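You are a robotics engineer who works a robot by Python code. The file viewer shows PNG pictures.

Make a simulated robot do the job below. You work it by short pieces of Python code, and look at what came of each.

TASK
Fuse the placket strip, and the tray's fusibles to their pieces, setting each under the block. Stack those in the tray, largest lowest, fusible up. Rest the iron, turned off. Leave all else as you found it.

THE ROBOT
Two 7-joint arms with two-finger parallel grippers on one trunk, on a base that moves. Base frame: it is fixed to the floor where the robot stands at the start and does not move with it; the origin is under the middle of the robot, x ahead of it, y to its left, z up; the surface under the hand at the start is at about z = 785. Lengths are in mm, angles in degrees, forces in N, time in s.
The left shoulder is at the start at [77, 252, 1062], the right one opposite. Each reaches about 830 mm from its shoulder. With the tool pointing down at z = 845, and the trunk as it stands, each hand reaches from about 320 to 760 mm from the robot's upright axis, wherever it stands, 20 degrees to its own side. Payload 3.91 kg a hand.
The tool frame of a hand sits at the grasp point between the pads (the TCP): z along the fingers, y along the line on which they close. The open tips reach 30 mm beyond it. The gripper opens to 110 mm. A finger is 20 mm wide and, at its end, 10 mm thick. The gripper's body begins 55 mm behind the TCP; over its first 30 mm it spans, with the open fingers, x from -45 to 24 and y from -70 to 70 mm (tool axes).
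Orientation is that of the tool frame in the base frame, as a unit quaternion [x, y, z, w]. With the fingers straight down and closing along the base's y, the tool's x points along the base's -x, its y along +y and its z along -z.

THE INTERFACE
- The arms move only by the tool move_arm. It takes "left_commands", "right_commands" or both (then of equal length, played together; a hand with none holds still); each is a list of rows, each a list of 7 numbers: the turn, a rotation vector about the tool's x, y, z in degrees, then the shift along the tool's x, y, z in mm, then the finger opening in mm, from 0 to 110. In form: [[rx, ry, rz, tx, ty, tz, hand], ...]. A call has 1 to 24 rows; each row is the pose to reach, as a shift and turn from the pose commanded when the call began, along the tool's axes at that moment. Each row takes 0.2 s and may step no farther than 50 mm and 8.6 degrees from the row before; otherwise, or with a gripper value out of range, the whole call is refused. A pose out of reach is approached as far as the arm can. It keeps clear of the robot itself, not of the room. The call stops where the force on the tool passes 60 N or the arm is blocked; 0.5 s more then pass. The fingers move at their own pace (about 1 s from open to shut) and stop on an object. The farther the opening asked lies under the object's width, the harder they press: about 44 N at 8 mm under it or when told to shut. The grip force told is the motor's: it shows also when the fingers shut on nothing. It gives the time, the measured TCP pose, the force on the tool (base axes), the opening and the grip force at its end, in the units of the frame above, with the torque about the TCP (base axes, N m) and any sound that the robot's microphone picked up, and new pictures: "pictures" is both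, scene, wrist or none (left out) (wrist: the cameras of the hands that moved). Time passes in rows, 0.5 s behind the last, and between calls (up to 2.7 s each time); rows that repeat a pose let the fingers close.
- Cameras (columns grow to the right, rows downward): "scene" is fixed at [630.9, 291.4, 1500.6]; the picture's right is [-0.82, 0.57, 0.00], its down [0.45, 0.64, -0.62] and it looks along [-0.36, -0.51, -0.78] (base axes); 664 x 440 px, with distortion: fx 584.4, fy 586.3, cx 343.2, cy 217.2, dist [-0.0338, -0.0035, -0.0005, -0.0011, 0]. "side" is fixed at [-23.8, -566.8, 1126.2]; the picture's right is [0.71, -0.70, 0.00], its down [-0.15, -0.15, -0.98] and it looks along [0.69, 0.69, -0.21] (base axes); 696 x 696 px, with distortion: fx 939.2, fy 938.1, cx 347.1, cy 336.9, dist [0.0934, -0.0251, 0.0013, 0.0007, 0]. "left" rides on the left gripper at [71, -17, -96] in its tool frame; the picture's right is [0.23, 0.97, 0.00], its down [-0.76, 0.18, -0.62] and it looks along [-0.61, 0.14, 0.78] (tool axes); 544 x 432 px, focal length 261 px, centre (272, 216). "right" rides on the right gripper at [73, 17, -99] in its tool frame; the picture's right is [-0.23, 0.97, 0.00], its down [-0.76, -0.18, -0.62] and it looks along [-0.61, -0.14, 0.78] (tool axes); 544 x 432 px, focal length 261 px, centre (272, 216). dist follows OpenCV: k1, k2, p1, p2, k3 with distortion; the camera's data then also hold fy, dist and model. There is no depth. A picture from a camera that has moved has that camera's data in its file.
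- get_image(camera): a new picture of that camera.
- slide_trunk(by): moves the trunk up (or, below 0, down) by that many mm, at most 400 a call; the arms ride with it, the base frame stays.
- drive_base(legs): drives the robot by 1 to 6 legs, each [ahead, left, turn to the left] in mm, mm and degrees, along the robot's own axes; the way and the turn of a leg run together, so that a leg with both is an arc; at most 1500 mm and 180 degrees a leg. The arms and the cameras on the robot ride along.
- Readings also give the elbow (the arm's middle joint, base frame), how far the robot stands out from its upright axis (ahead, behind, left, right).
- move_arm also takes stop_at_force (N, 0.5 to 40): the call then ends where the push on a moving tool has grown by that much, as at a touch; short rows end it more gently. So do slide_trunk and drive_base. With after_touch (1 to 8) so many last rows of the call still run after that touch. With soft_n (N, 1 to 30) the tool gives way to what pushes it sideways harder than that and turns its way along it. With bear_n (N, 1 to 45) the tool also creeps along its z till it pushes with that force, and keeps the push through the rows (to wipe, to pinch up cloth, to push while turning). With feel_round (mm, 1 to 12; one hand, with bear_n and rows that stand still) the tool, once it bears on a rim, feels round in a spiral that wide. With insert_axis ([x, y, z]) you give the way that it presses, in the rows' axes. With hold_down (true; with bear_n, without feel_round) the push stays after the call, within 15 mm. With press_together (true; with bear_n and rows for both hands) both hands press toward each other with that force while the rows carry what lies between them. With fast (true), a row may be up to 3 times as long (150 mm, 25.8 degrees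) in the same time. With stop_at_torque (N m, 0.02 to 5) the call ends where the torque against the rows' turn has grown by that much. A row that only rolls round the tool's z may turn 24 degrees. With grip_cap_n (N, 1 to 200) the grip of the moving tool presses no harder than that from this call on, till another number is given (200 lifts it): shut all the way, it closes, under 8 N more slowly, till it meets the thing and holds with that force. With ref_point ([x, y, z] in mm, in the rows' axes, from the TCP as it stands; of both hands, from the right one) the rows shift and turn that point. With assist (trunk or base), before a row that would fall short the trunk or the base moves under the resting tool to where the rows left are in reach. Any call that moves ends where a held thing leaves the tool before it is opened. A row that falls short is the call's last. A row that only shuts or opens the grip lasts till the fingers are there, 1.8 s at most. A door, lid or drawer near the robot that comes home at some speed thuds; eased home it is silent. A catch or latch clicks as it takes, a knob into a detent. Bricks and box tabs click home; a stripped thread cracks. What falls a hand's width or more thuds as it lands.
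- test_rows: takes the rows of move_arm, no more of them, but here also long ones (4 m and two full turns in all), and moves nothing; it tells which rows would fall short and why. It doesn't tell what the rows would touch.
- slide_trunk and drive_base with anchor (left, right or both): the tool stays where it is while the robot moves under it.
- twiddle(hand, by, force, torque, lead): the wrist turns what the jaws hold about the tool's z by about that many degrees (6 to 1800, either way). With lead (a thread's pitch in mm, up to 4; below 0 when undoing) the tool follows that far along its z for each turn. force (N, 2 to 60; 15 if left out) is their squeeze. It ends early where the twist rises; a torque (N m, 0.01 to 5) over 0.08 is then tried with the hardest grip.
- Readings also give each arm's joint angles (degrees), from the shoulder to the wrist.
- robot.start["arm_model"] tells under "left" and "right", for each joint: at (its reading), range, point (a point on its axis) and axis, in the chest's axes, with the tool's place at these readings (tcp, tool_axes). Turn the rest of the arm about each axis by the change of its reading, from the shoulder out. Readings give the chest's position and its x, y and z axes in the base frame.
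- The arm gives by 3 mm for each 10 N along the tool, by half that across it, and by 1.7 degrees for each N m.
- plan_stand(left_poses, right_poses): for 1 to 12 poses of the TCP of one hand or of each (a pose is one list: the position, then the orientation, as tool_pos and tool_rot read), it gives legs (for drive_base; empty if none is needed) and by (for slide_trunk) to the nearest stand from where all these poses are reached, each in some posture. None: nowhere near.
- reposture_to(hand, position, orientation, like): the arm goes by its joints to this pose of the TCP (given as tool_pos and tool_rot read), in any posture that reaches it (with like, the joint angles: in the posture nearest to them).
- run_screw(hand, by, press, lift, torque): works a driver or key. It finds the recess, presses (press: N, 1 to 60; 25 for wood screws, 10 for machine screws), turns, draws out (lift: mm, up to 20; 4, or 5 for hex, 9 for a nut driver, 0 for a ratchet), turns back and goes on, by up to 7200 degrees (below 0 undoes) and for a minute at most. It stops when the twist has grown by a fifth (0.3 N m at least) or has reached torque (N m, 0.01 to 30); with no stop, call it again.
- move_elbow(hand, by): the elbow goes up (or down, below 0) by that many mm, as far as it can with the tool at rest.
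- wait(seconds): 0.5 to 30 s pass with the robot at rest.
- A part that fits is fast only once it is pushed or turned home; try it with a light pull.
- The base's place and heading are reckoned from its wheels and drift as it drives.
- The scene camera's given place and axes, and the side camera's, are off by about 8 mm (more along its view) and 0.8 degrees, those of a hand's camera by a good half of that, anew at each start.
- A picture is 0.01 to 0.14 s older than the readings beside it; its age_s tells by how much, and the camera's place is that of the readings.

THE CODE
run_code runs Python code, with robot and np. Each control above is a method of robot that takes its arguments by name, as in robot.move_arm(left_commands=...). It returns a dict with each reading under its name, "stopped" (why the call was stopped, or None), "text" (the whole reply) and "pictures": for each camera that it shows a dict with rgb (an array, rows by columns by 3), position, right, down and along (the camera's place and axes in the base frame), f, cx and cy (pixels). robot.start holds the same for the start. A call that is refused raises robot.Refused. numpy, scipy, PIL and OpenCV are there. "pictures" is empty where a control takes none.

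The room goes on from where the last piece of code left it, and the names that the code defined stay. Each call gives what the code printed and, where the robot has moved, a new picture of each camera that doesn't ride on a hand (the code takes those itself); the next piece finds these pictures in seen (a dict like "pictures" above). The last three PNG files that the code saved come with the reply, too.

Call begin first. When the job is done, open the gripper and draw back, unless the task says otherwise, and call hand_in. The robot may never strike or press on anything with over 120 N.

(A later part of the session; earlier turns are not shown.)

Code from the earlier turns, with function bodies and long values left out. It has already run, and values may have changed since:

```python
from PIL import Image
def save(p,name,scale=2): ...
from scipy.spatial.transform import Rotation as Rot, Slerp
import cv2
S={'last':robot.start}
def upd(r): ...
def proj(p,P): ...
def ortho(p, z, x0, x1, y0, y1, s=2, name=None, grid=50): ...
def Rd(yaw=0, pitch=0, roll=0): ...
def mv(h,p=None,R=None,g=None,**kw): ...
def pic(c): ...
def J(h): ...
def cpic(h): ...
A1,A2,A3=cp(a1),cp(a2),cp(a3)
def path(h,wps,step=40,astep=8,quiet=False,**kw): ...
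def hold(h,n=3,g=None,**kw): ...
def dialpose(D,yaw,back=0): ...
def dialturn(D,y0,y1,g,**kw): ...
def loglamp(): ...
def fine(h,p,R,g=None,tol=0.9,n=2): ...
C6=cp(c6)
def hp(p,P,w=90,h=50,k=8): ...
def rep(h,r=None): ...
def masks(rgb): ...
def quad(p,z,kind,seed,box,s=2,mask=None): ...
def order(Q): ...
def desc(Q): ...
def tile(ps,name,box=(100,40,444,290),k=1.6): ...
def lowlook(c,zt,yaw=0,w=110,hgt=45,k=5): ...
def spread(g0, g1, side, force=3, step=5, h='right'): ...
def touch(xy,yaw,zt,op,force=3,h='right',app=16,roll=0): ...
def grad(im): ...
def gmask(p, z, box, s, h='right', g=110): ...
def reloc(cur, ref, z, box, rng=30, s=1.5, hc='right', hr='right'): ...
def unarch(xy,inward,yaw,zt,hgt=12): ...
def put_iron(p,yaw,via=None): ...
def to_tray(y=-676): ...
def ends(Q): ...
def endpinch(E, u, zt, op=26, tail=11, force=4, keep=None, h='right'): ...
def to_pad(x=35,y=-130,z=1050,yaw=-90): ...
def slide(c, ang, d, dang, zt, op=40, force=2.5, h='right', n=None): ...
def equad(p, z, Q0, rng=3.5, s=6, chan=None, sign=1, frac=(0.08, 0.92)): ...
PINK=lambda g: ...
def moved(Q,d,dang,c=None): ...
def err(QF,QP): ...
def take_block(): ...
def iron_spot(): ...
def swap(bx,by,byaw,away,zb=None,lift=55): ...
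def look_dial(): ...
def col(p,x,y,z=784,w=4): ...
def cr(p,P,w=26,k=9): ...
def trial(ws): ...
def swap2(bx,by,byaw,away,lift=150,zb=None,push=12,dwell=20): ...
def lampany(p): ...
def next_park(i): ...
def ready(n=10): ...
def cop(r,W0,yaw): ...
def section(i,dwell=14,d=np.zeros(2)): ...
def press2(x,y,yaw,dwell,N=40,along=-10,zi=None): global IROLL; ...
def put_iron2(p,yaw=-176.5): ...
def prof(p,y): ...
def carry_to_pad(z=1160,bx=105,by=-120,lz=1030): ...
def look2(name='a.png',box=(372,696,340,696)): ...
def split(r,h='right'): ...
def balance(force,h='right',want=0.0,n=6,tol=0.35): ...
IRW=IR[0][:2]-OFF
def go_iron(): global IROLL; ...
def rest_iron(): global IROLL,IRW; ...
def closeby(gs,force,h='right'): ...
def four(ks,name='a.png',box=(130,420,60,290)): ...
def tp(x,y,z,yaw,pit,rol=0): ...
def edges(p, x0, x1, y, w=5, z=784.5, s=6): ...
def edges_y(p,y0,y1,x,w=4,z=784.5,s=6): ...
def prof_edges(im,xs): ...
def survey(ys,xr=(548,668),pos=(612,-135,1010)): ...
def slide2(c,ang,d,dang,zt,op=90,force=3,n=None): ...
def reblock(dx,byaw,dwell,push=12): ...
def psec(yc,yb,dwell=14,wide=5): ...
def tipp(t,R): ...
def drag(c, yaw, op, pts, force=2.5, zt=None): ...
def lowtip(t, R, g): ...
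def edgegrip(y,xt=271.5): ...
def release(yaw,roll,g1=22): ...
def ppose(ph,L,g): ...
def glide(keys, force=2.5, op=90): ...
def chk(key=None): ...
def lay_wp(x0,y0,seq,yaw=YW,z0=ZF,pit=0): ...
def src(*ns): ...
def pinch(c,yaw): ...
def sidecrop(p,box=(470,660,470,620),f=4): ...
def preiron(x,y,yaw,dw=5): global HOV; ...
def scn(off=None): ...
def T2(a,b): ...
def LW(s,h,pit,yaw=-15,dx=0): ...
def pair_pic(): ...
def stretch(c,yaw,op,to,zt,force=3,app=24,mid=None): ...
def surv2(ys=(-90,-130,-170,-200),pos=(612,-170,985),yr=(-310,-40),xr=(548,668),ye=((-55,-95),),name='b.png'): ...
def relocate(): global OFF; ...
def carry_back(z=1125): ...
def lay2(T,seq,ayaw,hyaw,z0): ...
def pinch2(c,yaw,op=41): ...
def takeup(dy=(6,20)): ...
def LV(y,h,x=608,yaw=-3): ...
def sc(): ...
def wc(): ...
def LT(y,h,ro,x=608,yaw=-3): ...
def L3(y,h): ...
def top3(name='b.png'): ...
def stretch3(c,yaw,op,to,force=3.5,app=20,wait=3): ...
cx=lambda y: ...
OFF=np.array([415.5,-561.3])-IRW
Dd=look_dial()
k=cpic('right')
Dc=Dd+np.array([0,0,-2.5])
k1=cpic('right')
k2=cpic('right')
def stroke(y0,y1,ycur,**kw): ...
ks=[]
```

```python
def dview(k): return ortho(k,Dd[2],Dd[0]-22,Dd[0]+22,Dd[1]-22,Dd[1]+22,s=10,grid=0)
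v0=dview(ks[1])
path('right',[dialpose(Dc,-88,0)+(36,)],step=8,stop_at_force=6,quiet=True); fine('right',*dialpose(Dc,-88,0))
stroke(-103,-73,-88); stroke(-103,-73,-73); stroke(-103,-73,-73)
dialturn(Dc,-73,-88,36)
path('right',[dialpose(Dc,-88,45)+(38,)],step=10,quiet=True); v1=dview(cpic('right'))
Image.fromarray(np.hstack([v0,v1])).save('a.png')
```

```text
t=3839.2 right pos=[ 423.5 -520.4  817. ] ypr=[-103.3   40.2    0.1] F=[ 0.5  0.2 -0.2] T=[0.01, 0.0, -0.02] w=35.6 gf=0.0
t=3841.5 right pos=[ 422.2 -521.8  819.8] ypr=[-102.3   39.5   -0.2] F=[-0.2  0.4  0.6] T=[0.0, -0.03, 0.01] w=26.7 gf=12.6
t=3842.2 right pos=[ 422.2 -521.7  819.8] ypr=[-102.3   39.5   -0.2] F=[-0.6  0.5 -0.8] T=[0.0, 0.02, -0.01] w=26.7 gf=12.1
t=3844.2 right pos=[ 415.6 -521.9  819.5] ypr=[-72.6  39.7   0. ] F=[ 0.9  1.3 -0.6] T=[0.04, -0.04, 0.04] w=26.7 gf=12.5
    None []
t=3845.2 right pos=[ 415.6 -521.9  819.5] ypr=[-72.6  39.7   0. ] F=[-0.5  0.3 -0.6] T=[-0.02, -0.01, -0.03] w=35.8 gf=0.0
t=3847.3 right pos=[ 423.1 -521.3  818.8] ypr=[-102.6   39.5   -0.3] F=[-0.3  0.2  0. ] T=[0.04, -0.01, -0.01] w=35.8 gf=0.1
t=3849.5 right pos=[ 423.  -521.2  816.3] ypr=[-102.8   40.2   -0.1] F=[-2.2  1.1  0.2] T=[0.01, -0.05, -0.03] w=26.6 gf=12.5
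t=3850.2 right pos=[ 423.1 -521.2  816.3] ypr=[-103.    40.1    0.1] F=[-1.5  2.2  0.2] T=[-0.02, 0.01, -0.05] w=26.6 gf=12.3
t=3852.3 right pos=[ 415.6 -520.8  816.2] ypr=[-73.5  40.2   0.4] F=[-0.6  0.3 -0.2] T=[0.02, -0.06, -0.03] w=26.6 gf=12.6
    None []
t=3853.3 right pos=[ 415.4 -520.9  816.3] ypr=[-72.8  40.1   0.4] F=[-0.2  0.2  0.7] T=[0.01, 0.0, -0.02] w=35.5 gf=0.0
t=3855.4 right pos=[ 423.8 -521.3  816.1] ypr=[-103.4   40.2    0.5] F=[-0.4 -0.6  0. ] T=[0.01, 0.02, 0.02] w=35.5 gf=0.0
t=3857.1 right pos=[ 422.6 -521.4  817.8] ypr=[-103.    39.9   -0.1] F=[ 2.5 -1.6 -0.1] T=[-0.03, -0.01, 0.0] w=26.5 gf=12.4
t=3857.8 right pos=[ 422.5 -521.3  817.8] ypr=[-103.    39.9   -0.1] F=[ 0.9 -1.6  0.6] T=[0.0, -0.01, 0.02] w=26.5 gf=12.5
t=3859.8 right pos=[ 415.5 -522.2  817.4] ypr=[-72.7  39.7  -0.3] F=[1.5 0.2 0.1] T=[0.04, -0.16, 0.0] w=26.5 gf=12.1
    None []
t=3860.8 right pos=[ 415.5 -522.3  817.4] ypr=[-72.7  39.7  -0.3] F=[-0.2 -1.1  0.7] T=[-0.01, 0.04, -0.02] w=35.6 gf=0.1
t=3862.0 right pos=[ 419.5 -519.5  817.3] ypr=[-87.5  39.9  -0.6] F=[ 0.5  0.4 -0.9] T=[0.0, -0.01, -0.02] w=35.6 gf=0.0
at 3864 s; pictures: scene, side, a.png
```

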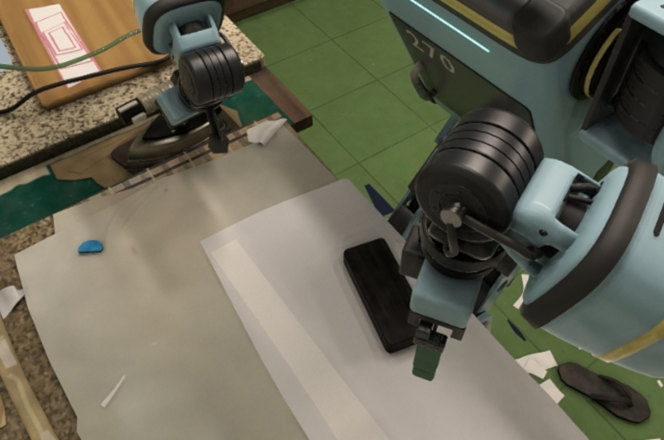

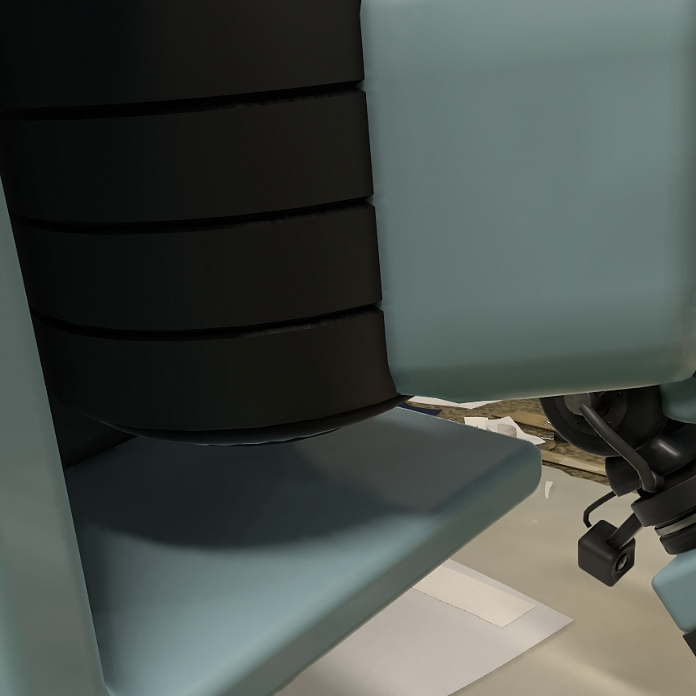

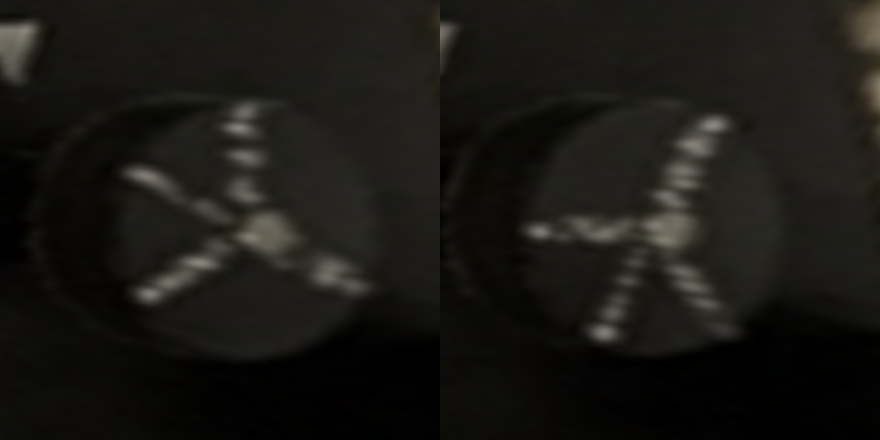

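```python
path('right',[dialpose(Dc,-88,0)+(36,)],step=8,stop_at_force=6,quiet=True); fine('right',*dialpose(Dc,-88,0))
r=stroke(-104,-72,-88); print(r['text'])
dialturn(Dc,-72,-88,36)
path('right',[dialpose(Dc,-88,45)+(38,),dialpose(Dc,-88,90)+(38,),dialpose(Dc,-88,110)+(38,),([420,-500,960],Rd(-88),38)],step=18,astep=6,quiet=True)
Dd2=look_dial(); print(loglamp())
```

```text
t=3869.3 right pos=[ 424.4 -520.4  817.5] ypr=[-103.8   39.9   -0.1] F=[0.5 0.3 1.1] T=[-0.04, 0.0, -0.04] w=36.1 gf=0.0
t=3871.7 right pos=[ 422.  -519.5  818.4] ypr=[-104.2   40.3   -0.1] F=[ 2.8 -1.6  0.3] T=[0.0, -0.03, -0.01] w=26.6 gf=10.7
t=3872.4 right pos=[ 421.9 -519.4  818.4] ypr=[-104.2   40.3   -0.1] F=[ 2.8 -0.8  0. ] T=[-0.03, -0.04, 0.03] w=26.6 gf=10.4
t=3874.4 right pos=[ 414.1 -520.2  817.9] ypr=[-72.3  39.8  -0.2] F=[1.  1.6 1. ] T=[0.02, 0.04, -0.15] w=26.9 gf=10.9
    None []
t=3875.3 right pos=[ 414.5 -519.9  819.3] ypr=[-72.5  40.2   0.2] F=[ 0.3  0.1 -0.3] T=[0.0, 0.02, -0.01] w=35.9 gf=0.0
time_s: 3874.4
left_tool_pos: [428.7, 85.4, 1009.1]
left_tool_rot: [0.507, 0.862, 0.001, -0.003]
left_wrist_force: [0.2, -0.1, 0.0]
left_wrist_torque: [0.0, 0.02, 0.01]
left_gripper_width: 99.3
left_grip_force: 0.0
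left_joint angles: [117.4, 60.2, -71.3, 129.1, 100.9, -104.2, 10.4]
left_elbow: [306.7, 360.5, 1118.1]
right_tool_pos: [414.1, -520.2, 817.9]
right_tool_rot: [0.555, 0.759, -0.202, 0.274]
right_wrist_force: [1.0, 1.6, 1.0]
right_wrist_torque: [0.02, 0.04, -0.15]
right_gripper_width: 26.9
right_grip_force: 10.9
right_joint angles: [125.6, 50.4, -131.2, 132.2, -127.0, 98.3, -20.0]
right_elbow: [328.7, -666.2, 1123.2]
right joints allow a turn about the tool's z of: [200.0, -160.0]
trunk travel left (down, up): [-376.0, 138.0]
robot x, y, heading: [33.9, -164.1, -1.1]
stands out: [448.0, 298.0, 596.0, 571.0]
chest position: [88.7, -164.7, 1123.6]
chest axes: [[0.8774, -0.0168, -0.4794], [0.0191, 0.9998, 0.0], [0.4794, -0.0092, 0.8776]]
stops so far: 2
t=3876.6 right pos=[ 416.2 -519.3  818.6] ypr=[-88.6  40.2   0.3] F=[-0.4  0.3  0.1] T=[0.0, 0.04, 0.0] w=35.9 gf=0.0
dial [ 419.8 -533.4  799.2]
(3881.7, (32, 130))
at 3882 s; pictures: scene, side, d1.png
```

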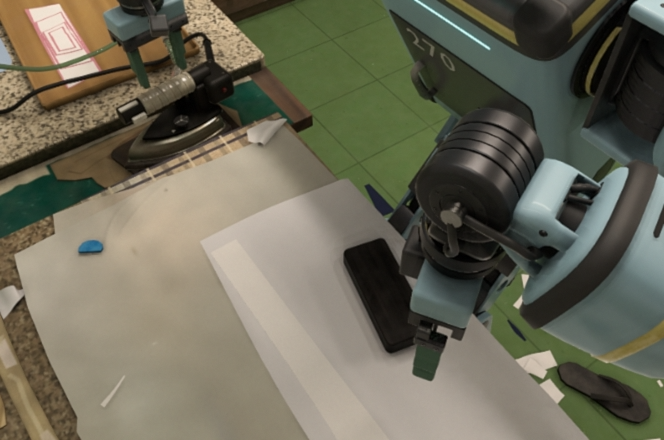

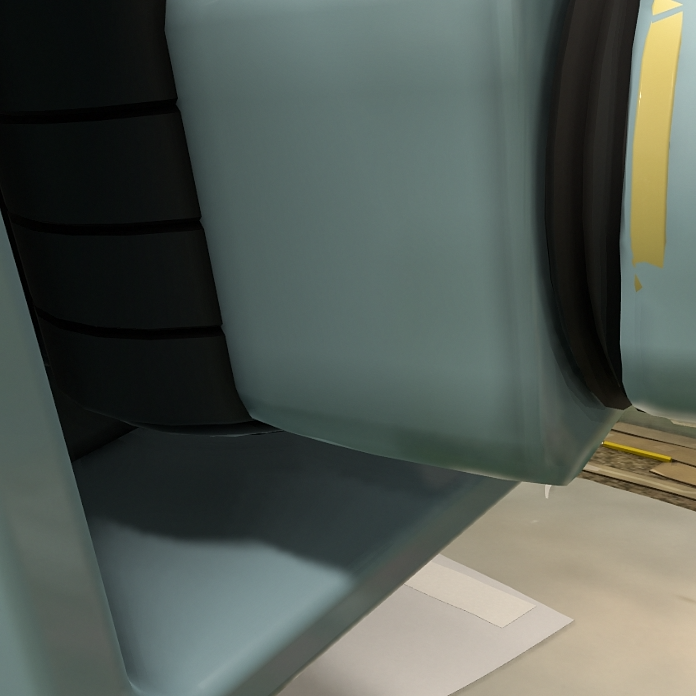

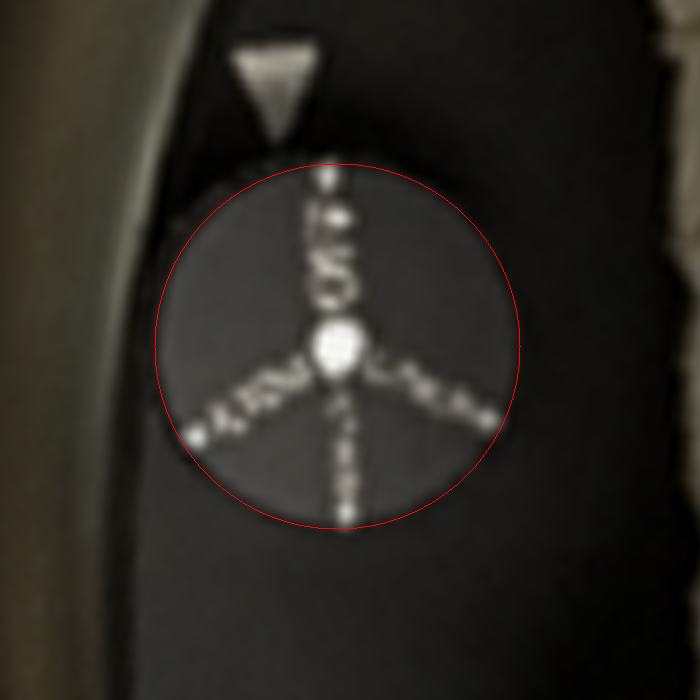

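```python
r=path('right',[([420,-540,1010],Rd(-88),60),([480,-330,1060],Rd(-88),60)],step=25)
hold('right',2,60,grip_cap_n=200)
print([ (n,type(globals()[n]).__name__) for n in ['C6','A1','L1','g2']])
for n in ['C6','A1','L1']:
    p=globals()[n]; print(n,p['rgb'].shape,np.round(p['position']))
Image.fromarray(np.vstack([robot.start['pictures']['scene']['rgb'],pic('scene')['rgb']])).resize((996,1320)).save('a.png')
ims=[ortho(globals()[n],781,700,1000,-460,-120,s=2,grid=20) for n in ['C6','A1','L1']]
Image.fromarray(np.hstack(ims)).save('b.png')
Image.fromarray(robot.start['pictures']['side']['rgb']).save('c.png')
```

```text
t=3884.8 right pos=[ 479.9 -329.6 1061.2] ypr=[-88.1  -0.    0. ] F=[-0.3 -0.1  0.9] T=[0.06, 0.0, 0.01] w=60.1 gf=0.1
t=3885.3 right pos=[ 479.9 -329.5 1061.1] ypr=[-87.9  -0.    0. ] F=[-1.2  0.   0. ] T=[0.01, 0.01, -0.02] w=60.1 gf=0.0
[('C6', 'dict'), ('A1', 'dict'), ('L1', 'dict'), ('g2', 'dict')]
C6 (432, 544, 3) [ 618. -187. 1152.]
A1 (432, 544, 3) [ 377. -337. 1216.]
L1 (432, 544, 3) [ 391.  143. 1284.]
at 3885 s; pictures: scene, side, a.png, c.png
```

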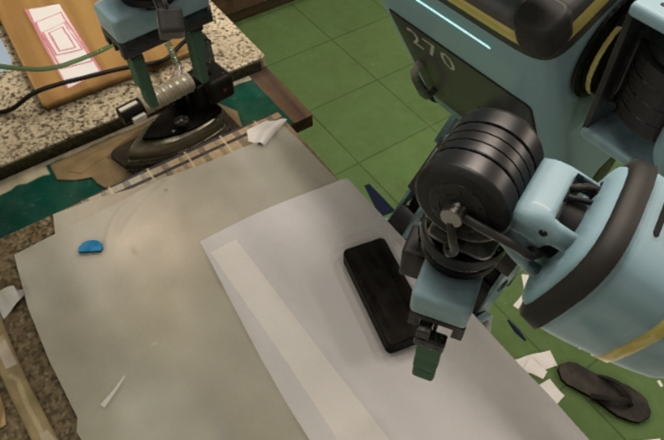

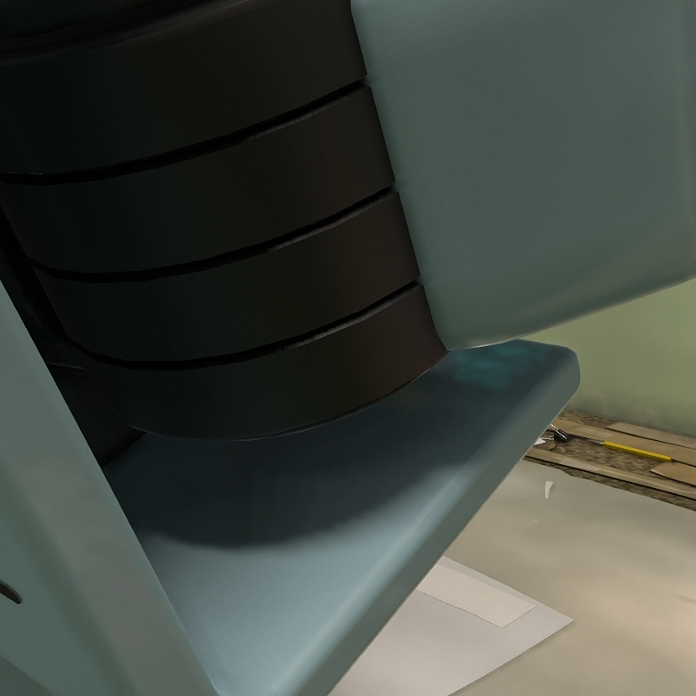

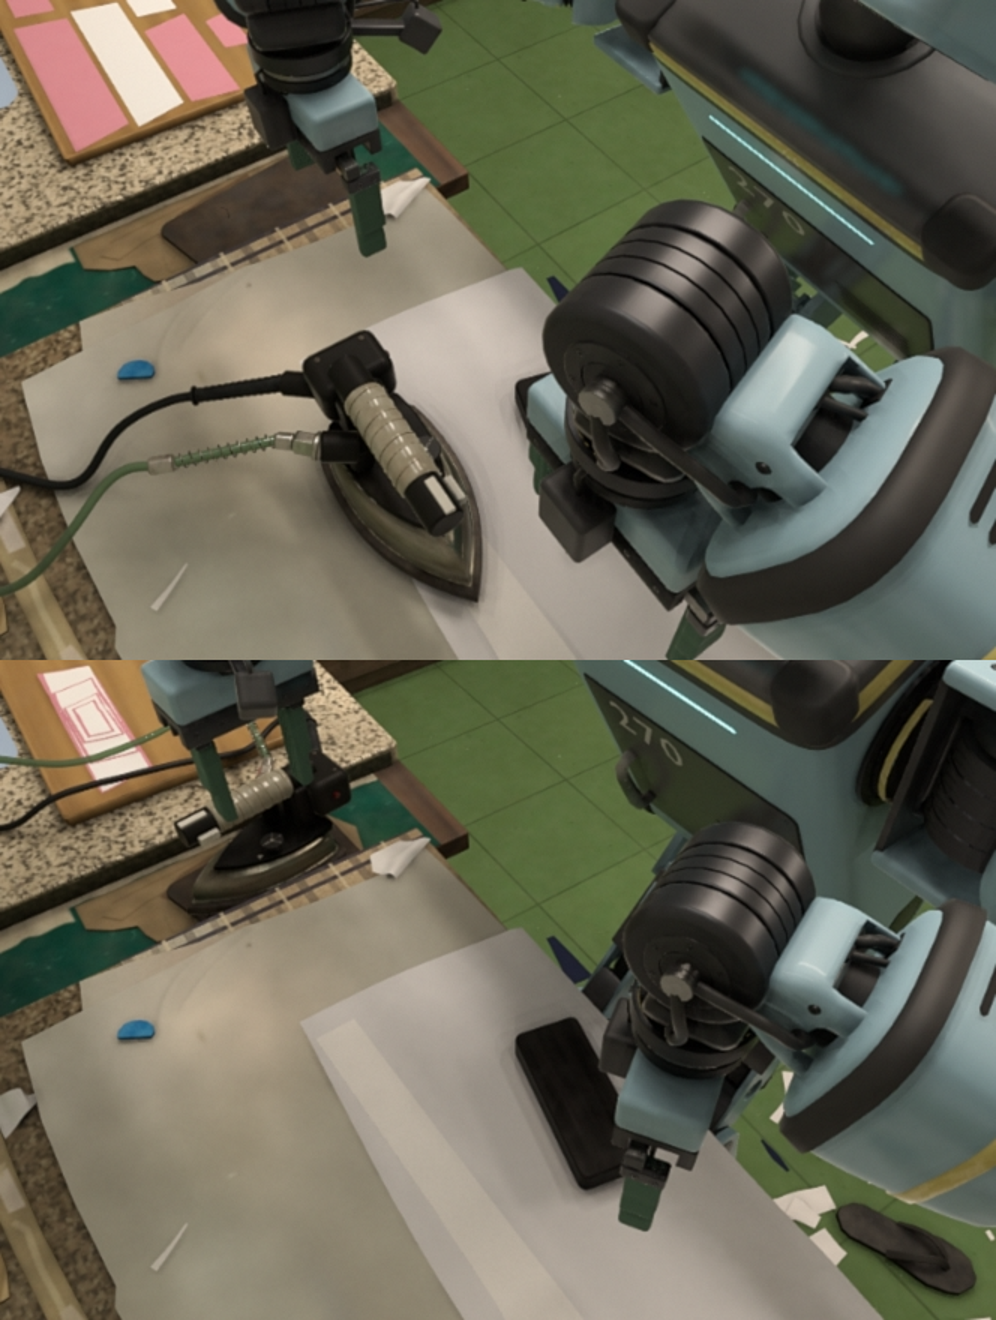

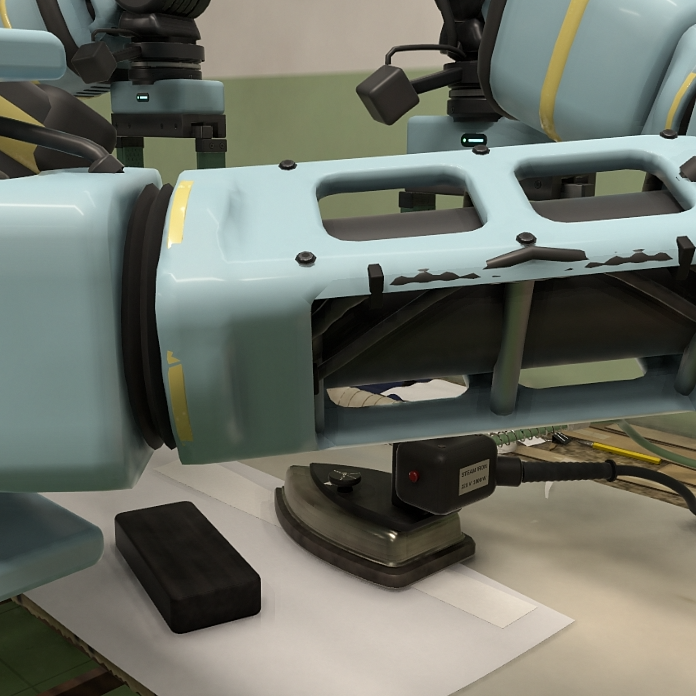

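```python
ims=[ortho(globals()[n],781,720,1000,-440,-140,s=2,grid=20) for n in ['C6','A1']]
Image.fromarray(np.hstack(ims)).save('a.png')
Image.fromarray(cv2.resize(C6['rgb'],None,fx=2,fy=2,interpolation=cv2.INTER_CUBIC)).save('b.png')
Image.fromarray(cv2.resize(A1['rgb'],None,fx=2,fy=2,interpolation=cv2.INTER_CUBIC)).save('c.png')
for n in ['C6','A1']: p=globals()[n]; print(np.round(p['position']),np.round(p['along'],2),np.round(p['right'],2))
```

```text
[ 618. -187. 1152.] [ 0.7 -0.1 -0.7] [0.2 1.  0. ]
[ 377. -337. 1216.] [ 0.4 -0.5 -0.8] [ 0.8  0.6 -0. ]
at 3885 s; pictures: a.png, b.png, c.png
```

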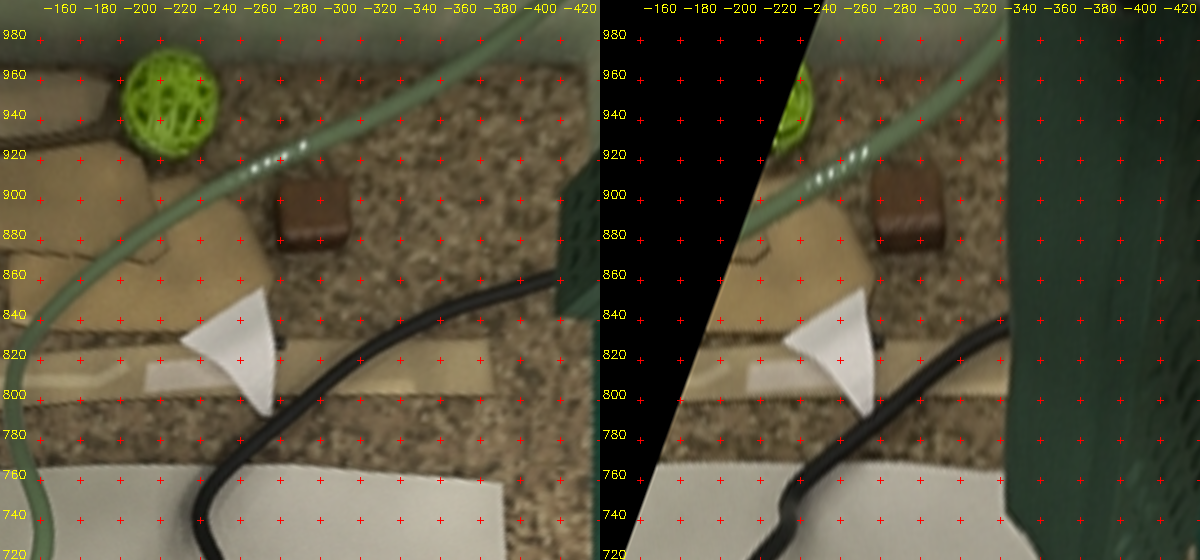

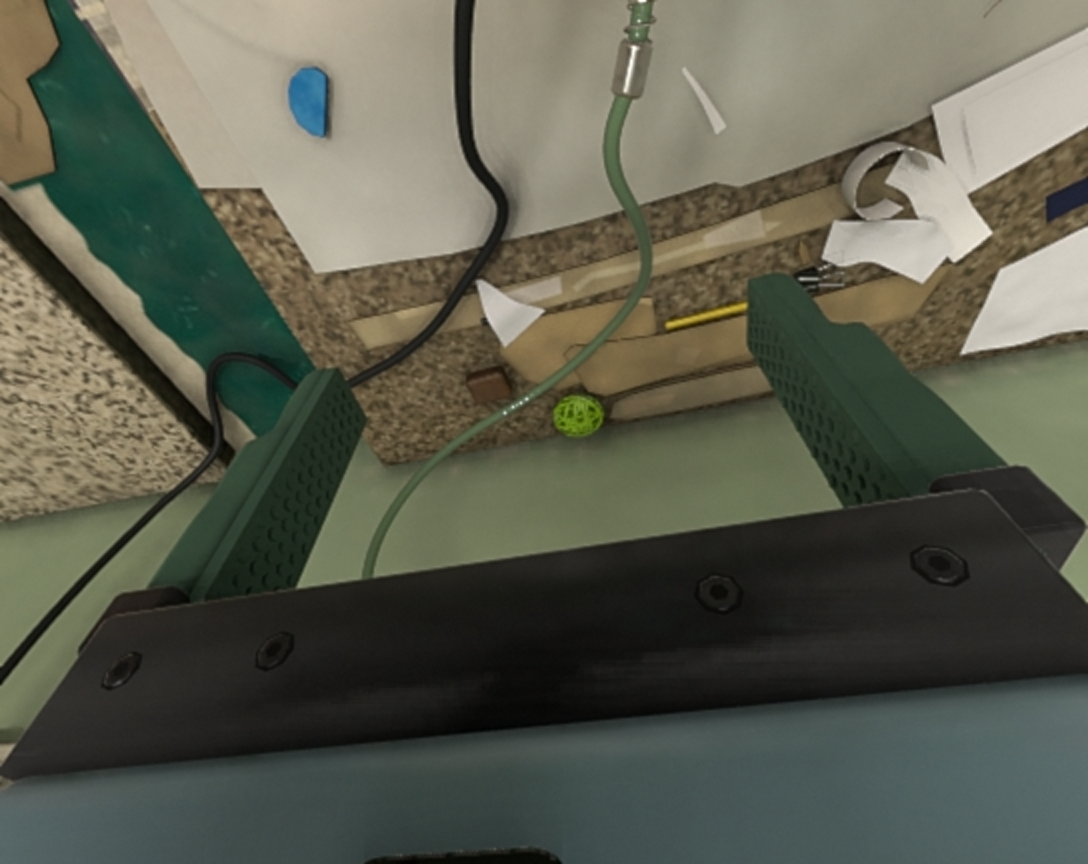

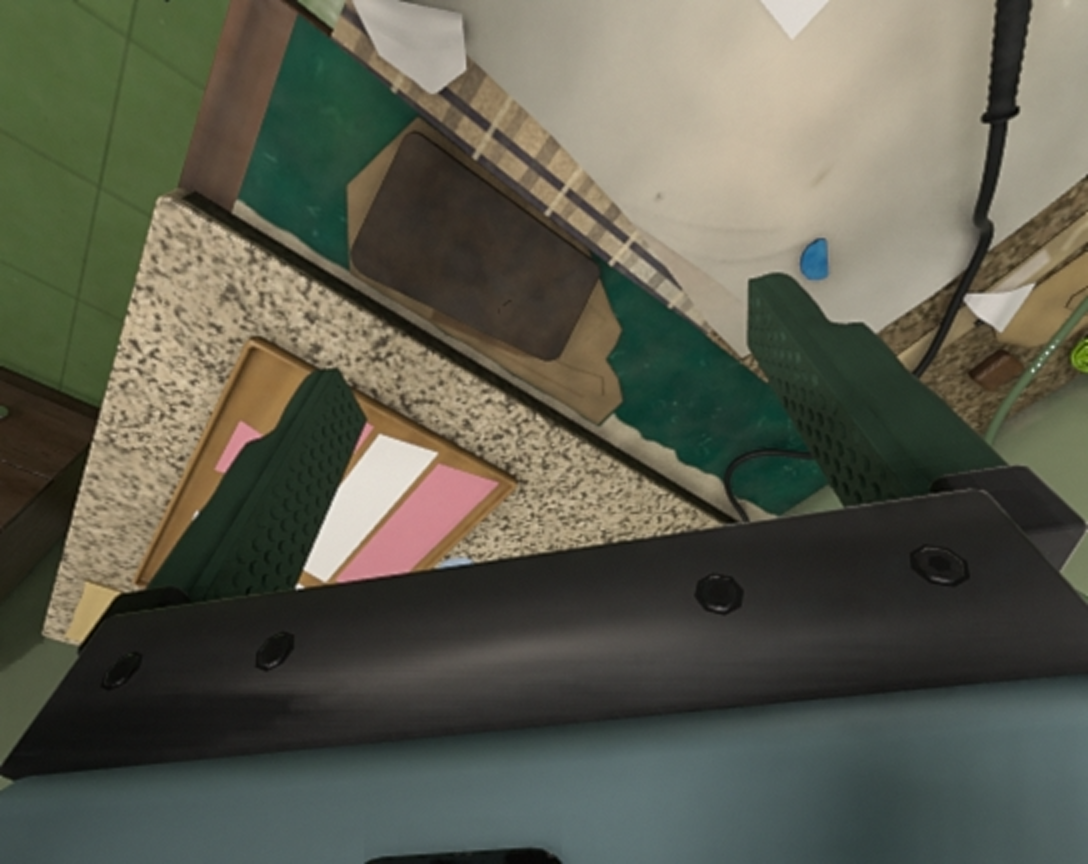

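```python
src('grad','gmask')
r=mv('right',[640,-230,1030],Rd(-4,8),110,step=25,astep=6); hold('right',2,110)
K1=cpic('right'); Image.fromarray(cv2.resize(K1['rgb'],None,fx=2,fy=2,interpolation=cv2.INTER_CUBIC)).save('b.png')
def xform(p,th,off,piv):
    # camera data moved from odometry coordinates to world: world = R(-th)(odo-piv-off)+piv
    R=Rot.from_euler('z',-th,degrees=True); q=dict(p); P=np.array([piv[0],piv[1],0.]); O=np.array([off[0],off[1],0.])
    q['position']=R.apply(np.array(p['position'])-P-O)+P
    for n in ['right','down','along']: q[n]=R.apply(p[n])
    return q
PIV=(750,-200)
for th in [-6,-5,-4,-3.5,-3,-2.5,-2,-1]:
    q=xform(K1,th,(8,-55),PIV); print(th,reloc(q,C6,781,(620,900,-400,100),rng=30,s=1.0))
```

```text
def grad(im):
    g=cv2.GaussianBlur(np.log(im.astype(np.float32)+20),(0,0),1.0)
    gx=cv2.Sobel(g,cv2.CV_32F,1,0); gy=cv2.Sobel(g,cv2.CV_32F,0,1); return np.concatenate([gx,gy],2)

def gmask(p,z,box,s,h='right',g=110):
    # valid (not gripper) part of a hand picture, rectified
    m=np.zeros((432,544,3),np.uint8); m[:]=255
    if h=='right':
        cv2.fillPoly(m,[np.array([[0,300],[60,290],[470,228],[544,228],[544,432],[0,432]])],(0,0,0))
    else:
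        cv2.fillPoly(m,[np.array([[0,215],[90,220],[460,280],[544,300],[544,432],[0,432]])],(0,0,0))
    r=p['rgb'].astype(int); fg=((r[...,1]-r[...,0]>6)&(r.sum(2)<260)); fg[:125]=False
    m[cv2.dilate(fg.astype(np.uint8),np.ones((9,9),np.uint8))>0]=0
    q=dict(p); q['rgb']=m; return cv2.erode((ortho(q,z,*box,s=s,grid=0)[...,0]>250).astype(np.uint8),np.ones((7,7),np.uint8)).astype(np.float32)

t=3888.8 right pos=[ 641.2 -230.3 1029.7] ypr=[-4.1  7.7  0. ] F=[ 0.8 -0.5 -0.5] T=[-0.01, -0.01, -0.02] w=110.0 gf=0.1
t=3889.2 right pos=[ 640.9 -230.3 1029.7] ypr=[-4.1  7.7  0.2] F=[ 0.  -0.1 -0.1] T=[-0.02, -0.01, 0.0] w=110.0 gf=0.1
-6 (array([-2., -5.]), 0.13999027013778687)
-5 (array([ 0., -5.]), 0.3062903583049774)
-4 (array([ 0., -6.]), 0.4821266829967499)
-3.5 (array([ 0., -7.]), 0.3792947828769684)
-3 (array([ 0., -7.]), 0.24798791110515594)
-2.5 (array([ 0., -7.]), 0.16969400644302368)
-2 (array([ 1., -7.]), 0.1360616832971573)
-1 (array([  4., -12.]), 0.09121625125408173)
at 3889 s; pictures: scene, side, b.png
```

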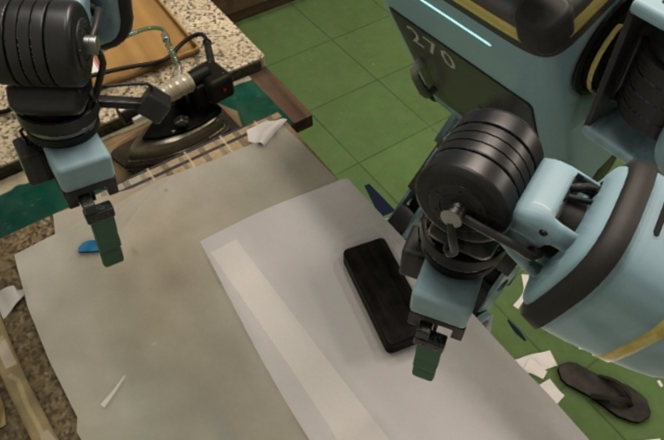

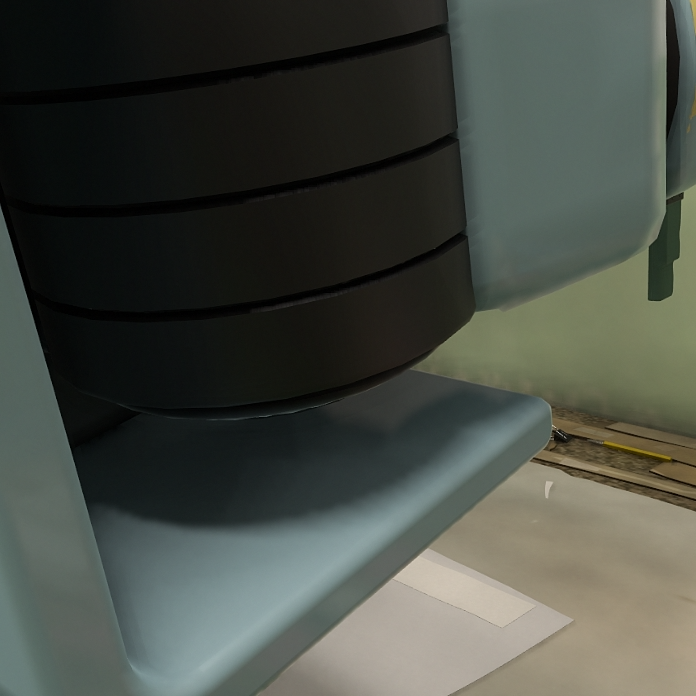

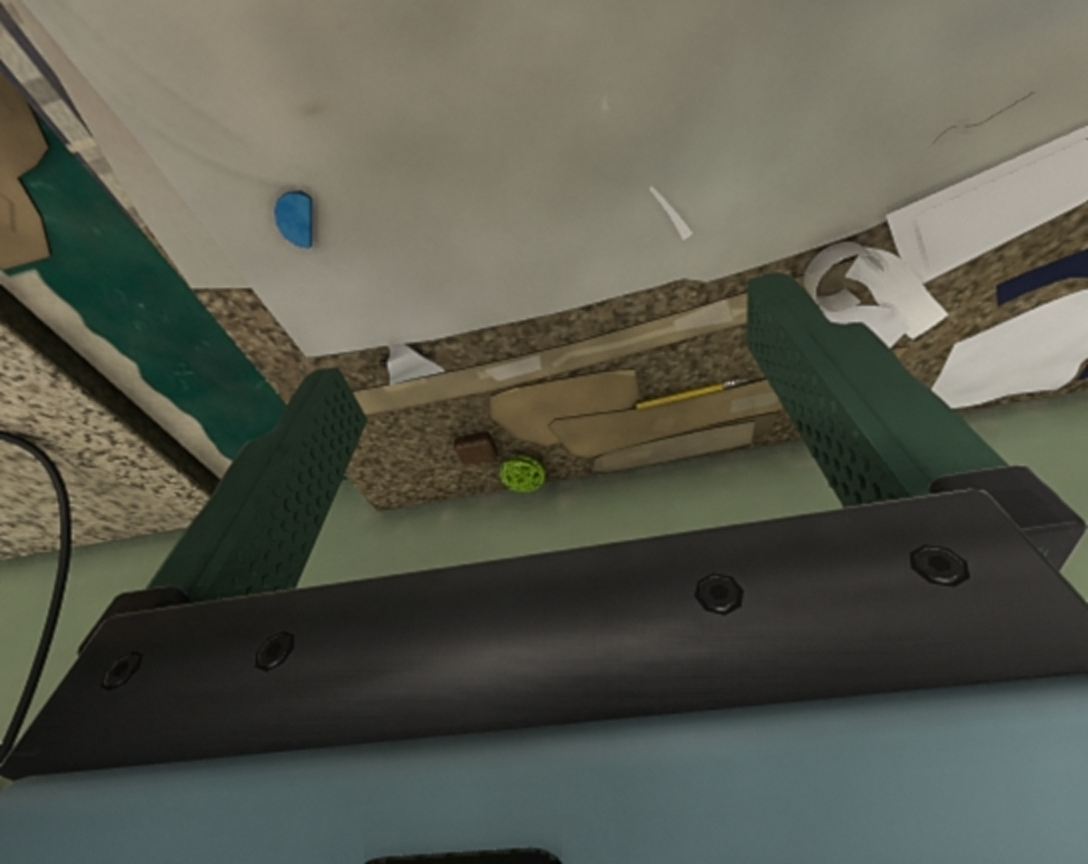

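```python
TH=-4.1; OW=np.array([8.,-61.])
def w2o(p):
    p=np.array(p,float); q=Rot.from_euler('z',TH,degrees=True).apply([p[0]-PIV[0],p[1]-PIV[1],0])[:2]+PIV+OW
    return np.r_[q,p[2:]]
def o2w(p):
    p=np.array(p,float); q=Rot.from_euler('z',-TH,degrees=True).apply([p[0]-PIV[0]-OW[0],p[1]-PIV[1]-OW[1],0])[:2]+PIV
    return np.r_[q,p[2:]]
def wbase():
    b=S['last']['robot x, y, heading']; return np.r_[o2w(b[:2]),b[2]-TH]
def wdrive(x,y,first_x=False):
    bx,by,hd=wbase(); legs=[]
    if abs(hd)>1: legs.append([0,0,float(-hd)]); hd=0
    parts=[(x-bx,0),(0,y-by)] if first_x else [(0,y-by),(x-bx,0)]
    legs+=[[float(a),float(b),0] for a,b in parts if abs(a)+abs(b)>6]
    r=upd(robot.drive_base(legs=legs)); print('wbase',wbase(),r['stopped']); return r
def wpic(): return xform(cpic('right'),TH,OW,PIV)
print(wbase())
mv('right',[560,-300,1030],Rd(-4,0),110,step=25,quiet=True)
wdrive(200,-75); J('right'); rep('right')
```

```text
[  20.8 -155.1    3. ]
wbase [198.  -74.1   0. ] None
right [133.3, 29.1, -92.8, 93.0, -77.2, 93.8, -113.1] elbow [552.7, -510.2, 1193.5] chest [265.8, -98.5, 1125.6] base [216.4, -96.0, -4.1]
t=3894.1 right pos=[ 731.1 -257.2 1030.1] ypr=[-6.9  0.5 -0.1] F=[0.4 0.5 0. ] T=[-0.01, 0.03, -0.04] w=110.0 gf=0.2
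at 3894 s; pictures: scene, side
```

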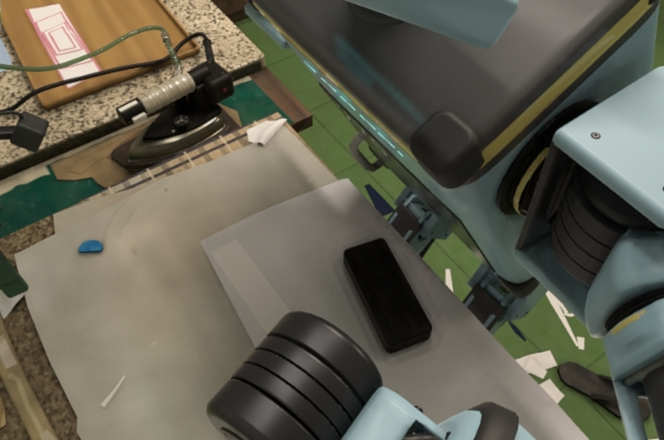

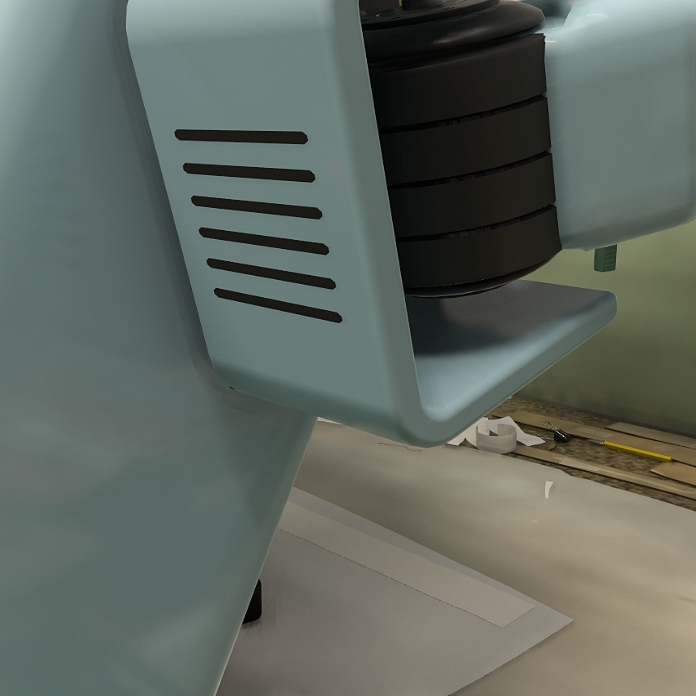

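```python
def Rw(yaw,p=0,r=0): return Rd(yaw+TH,p,r)
r=mv('right',w2o([790,-280,960]),Rw(0),110,step=25); Ka=cpic('right')
best=max([(reloc(xform(Ka,th,OW,PIV),C6,781,(700,900,-420,-60),rng=20,s=1.5),th) for th in [-5,-4.6,-4.3,-4,-3.7,-3.4]],key=lambda t:t[0][1]); print(best)
r=mv('right',w2o([810,-300,900]),Rw(0),110,step=25); Kb=cpic('right')
Image.fromarray(cv2.resize(Kb['rgb'],None,fx=2,fy=2,interpolation=cv2.INTER_CUBIC)).save('b.png')
TH=best[1]; OW=OW+Rot.from_euler('z',TH,degrees=True).apply(np.r_[best[0][0],0])[:2]; print(TH,OW)
ims=[ortho(q,781,720,1000,-400,-180,s=2.6,grid=20) for q in [C6,xform(Ka,TH,OW,PIV)]]
Image.fromarray(np.hstack(ims)).save('a.png')
```

```text
t=3895.9 right pos=[ 792.6 -344.5  958.4] ypr=[-4.5 -0.2 -0. ] F=[-0.3 -0.5  0.1] T=[0.02, 0.01, 0.0] w=110.0 gf=0.0
((array([-2. , -1.3]), 0.5423639416694641), -4.3)
t=3897.0 right pos=[ 811.6 -365.4  898.7] ypr=[-3.9 -0.2 -0. ] F=[-1.1  0.5  0.2] T=[-0.01, 0.02, 0.03] w=110.0 gf=0.2
-4.3 [  5.9 -62.2]
at 3897 s; pictures: scene, side, b.png, a.png
```

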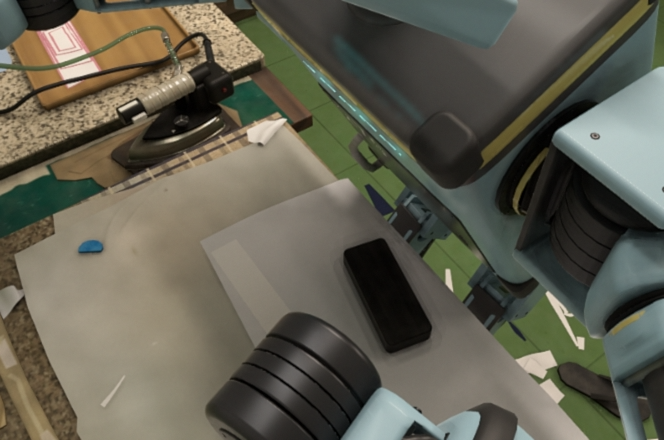

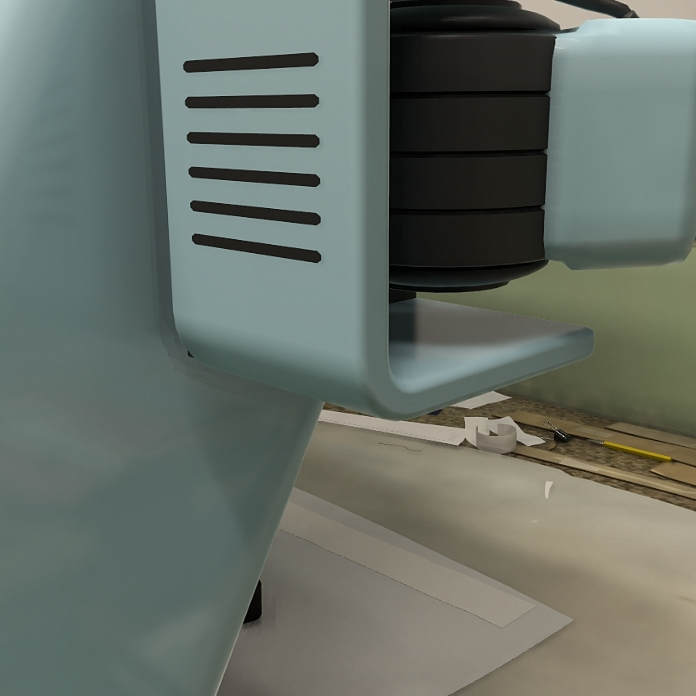

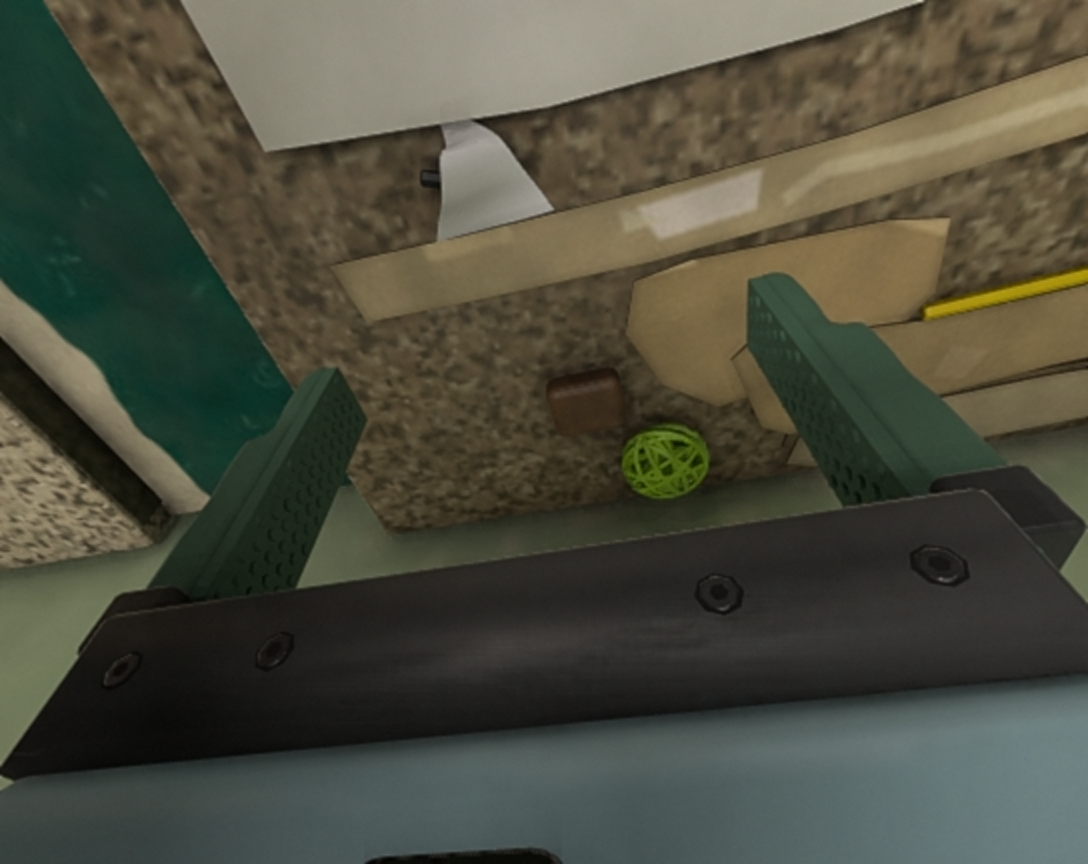

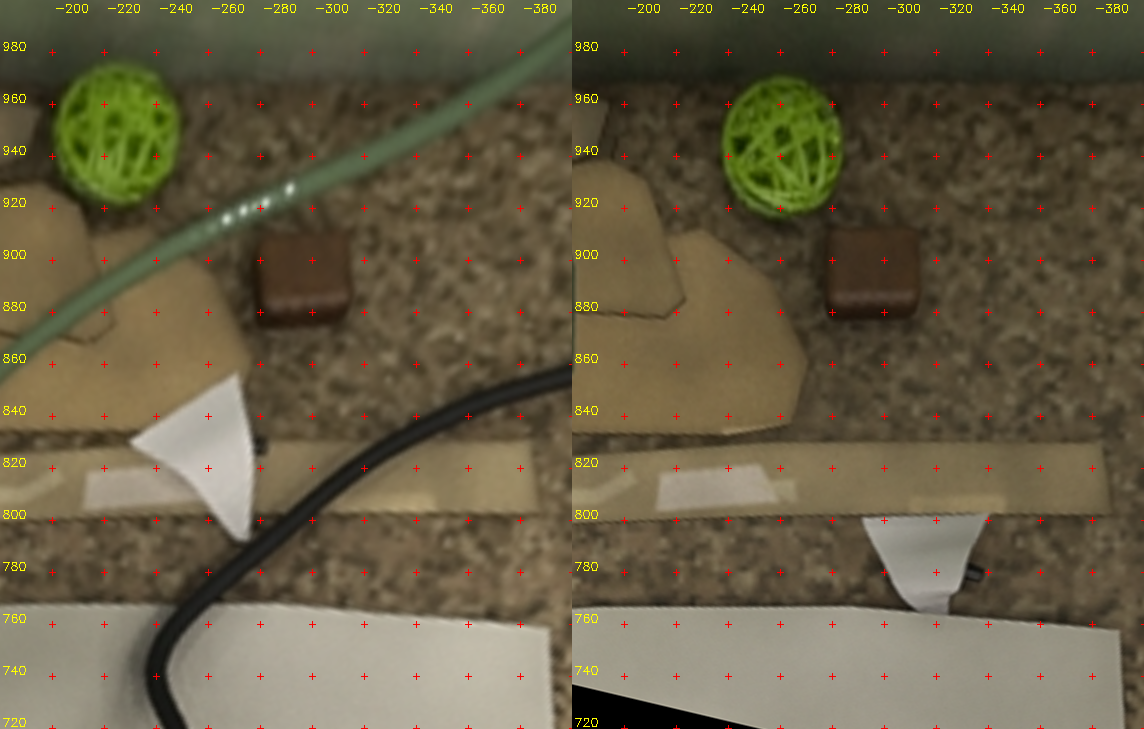

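```python
def crop(q,P,w=60,h=45,k=6):
    u,v=proj(q,P)[0].astype(int); return cv2.resize(q['rgb'][max(0,v-h):v+h,max(0,u-w):u+w][::-1,::-1],(2*w*k,2*h*k),interpolation=cv2.INTER_CUBIC)
Sc=np.array([783,-317,785.])
V=[]
mv('right',w2o([790,-317,860]),Rw(0),90,step=15,quiet=True); V.append(wpic())
mv('right',w2o([785,-310,880]),Rw(-80),90,step=15,quiet=True); mv('right',w2o([785,-305,850]),Rw(-80,25),90,step=15,astep=5); V.append(wpic())
mv('right',w2o([785,-300,845]),Rw(-80,40),90,step=15,astep=5); V.append(wpic())
mv('right',w2o([785,-320,870]),Rw(-80,0),90,step=15,astep=5); V.append(wpic())
ims=[crop(q,Sc,50,38,6) for q in V]
Image.fromarray(np.vstack([np.hstack(ims[:2]),np.hstack(ims[2:])])).save('a.png')
```

```text
t=3902.3 right pos=[ 783.6 -369.7  849.6] ypr=[-83.9  24.8  -0.3] F=[ 0.2 -0.5  0.2] T=[0.03, -0.01, -0.01] w=89.9 gf=0.0
t=3903.6 right pos=[ 783.4 -363.4  846.3] ypr=[-84.4  39.9  -0.1] F=[-0.1  0.3  0.1] T=[0.0, 0.01, 0.01] w=89.9 gf=0.1
t=3905.6 right pos=[ 783.4 -383.9  870. ] ypr=[-84.5  -0.1   0.1] F=[-0.2  1.   0.4] T=[0.02, 0.0, 0.01] w=89.9 gf=0.0
at 3906 s; pictures: scene, side, a.png
```

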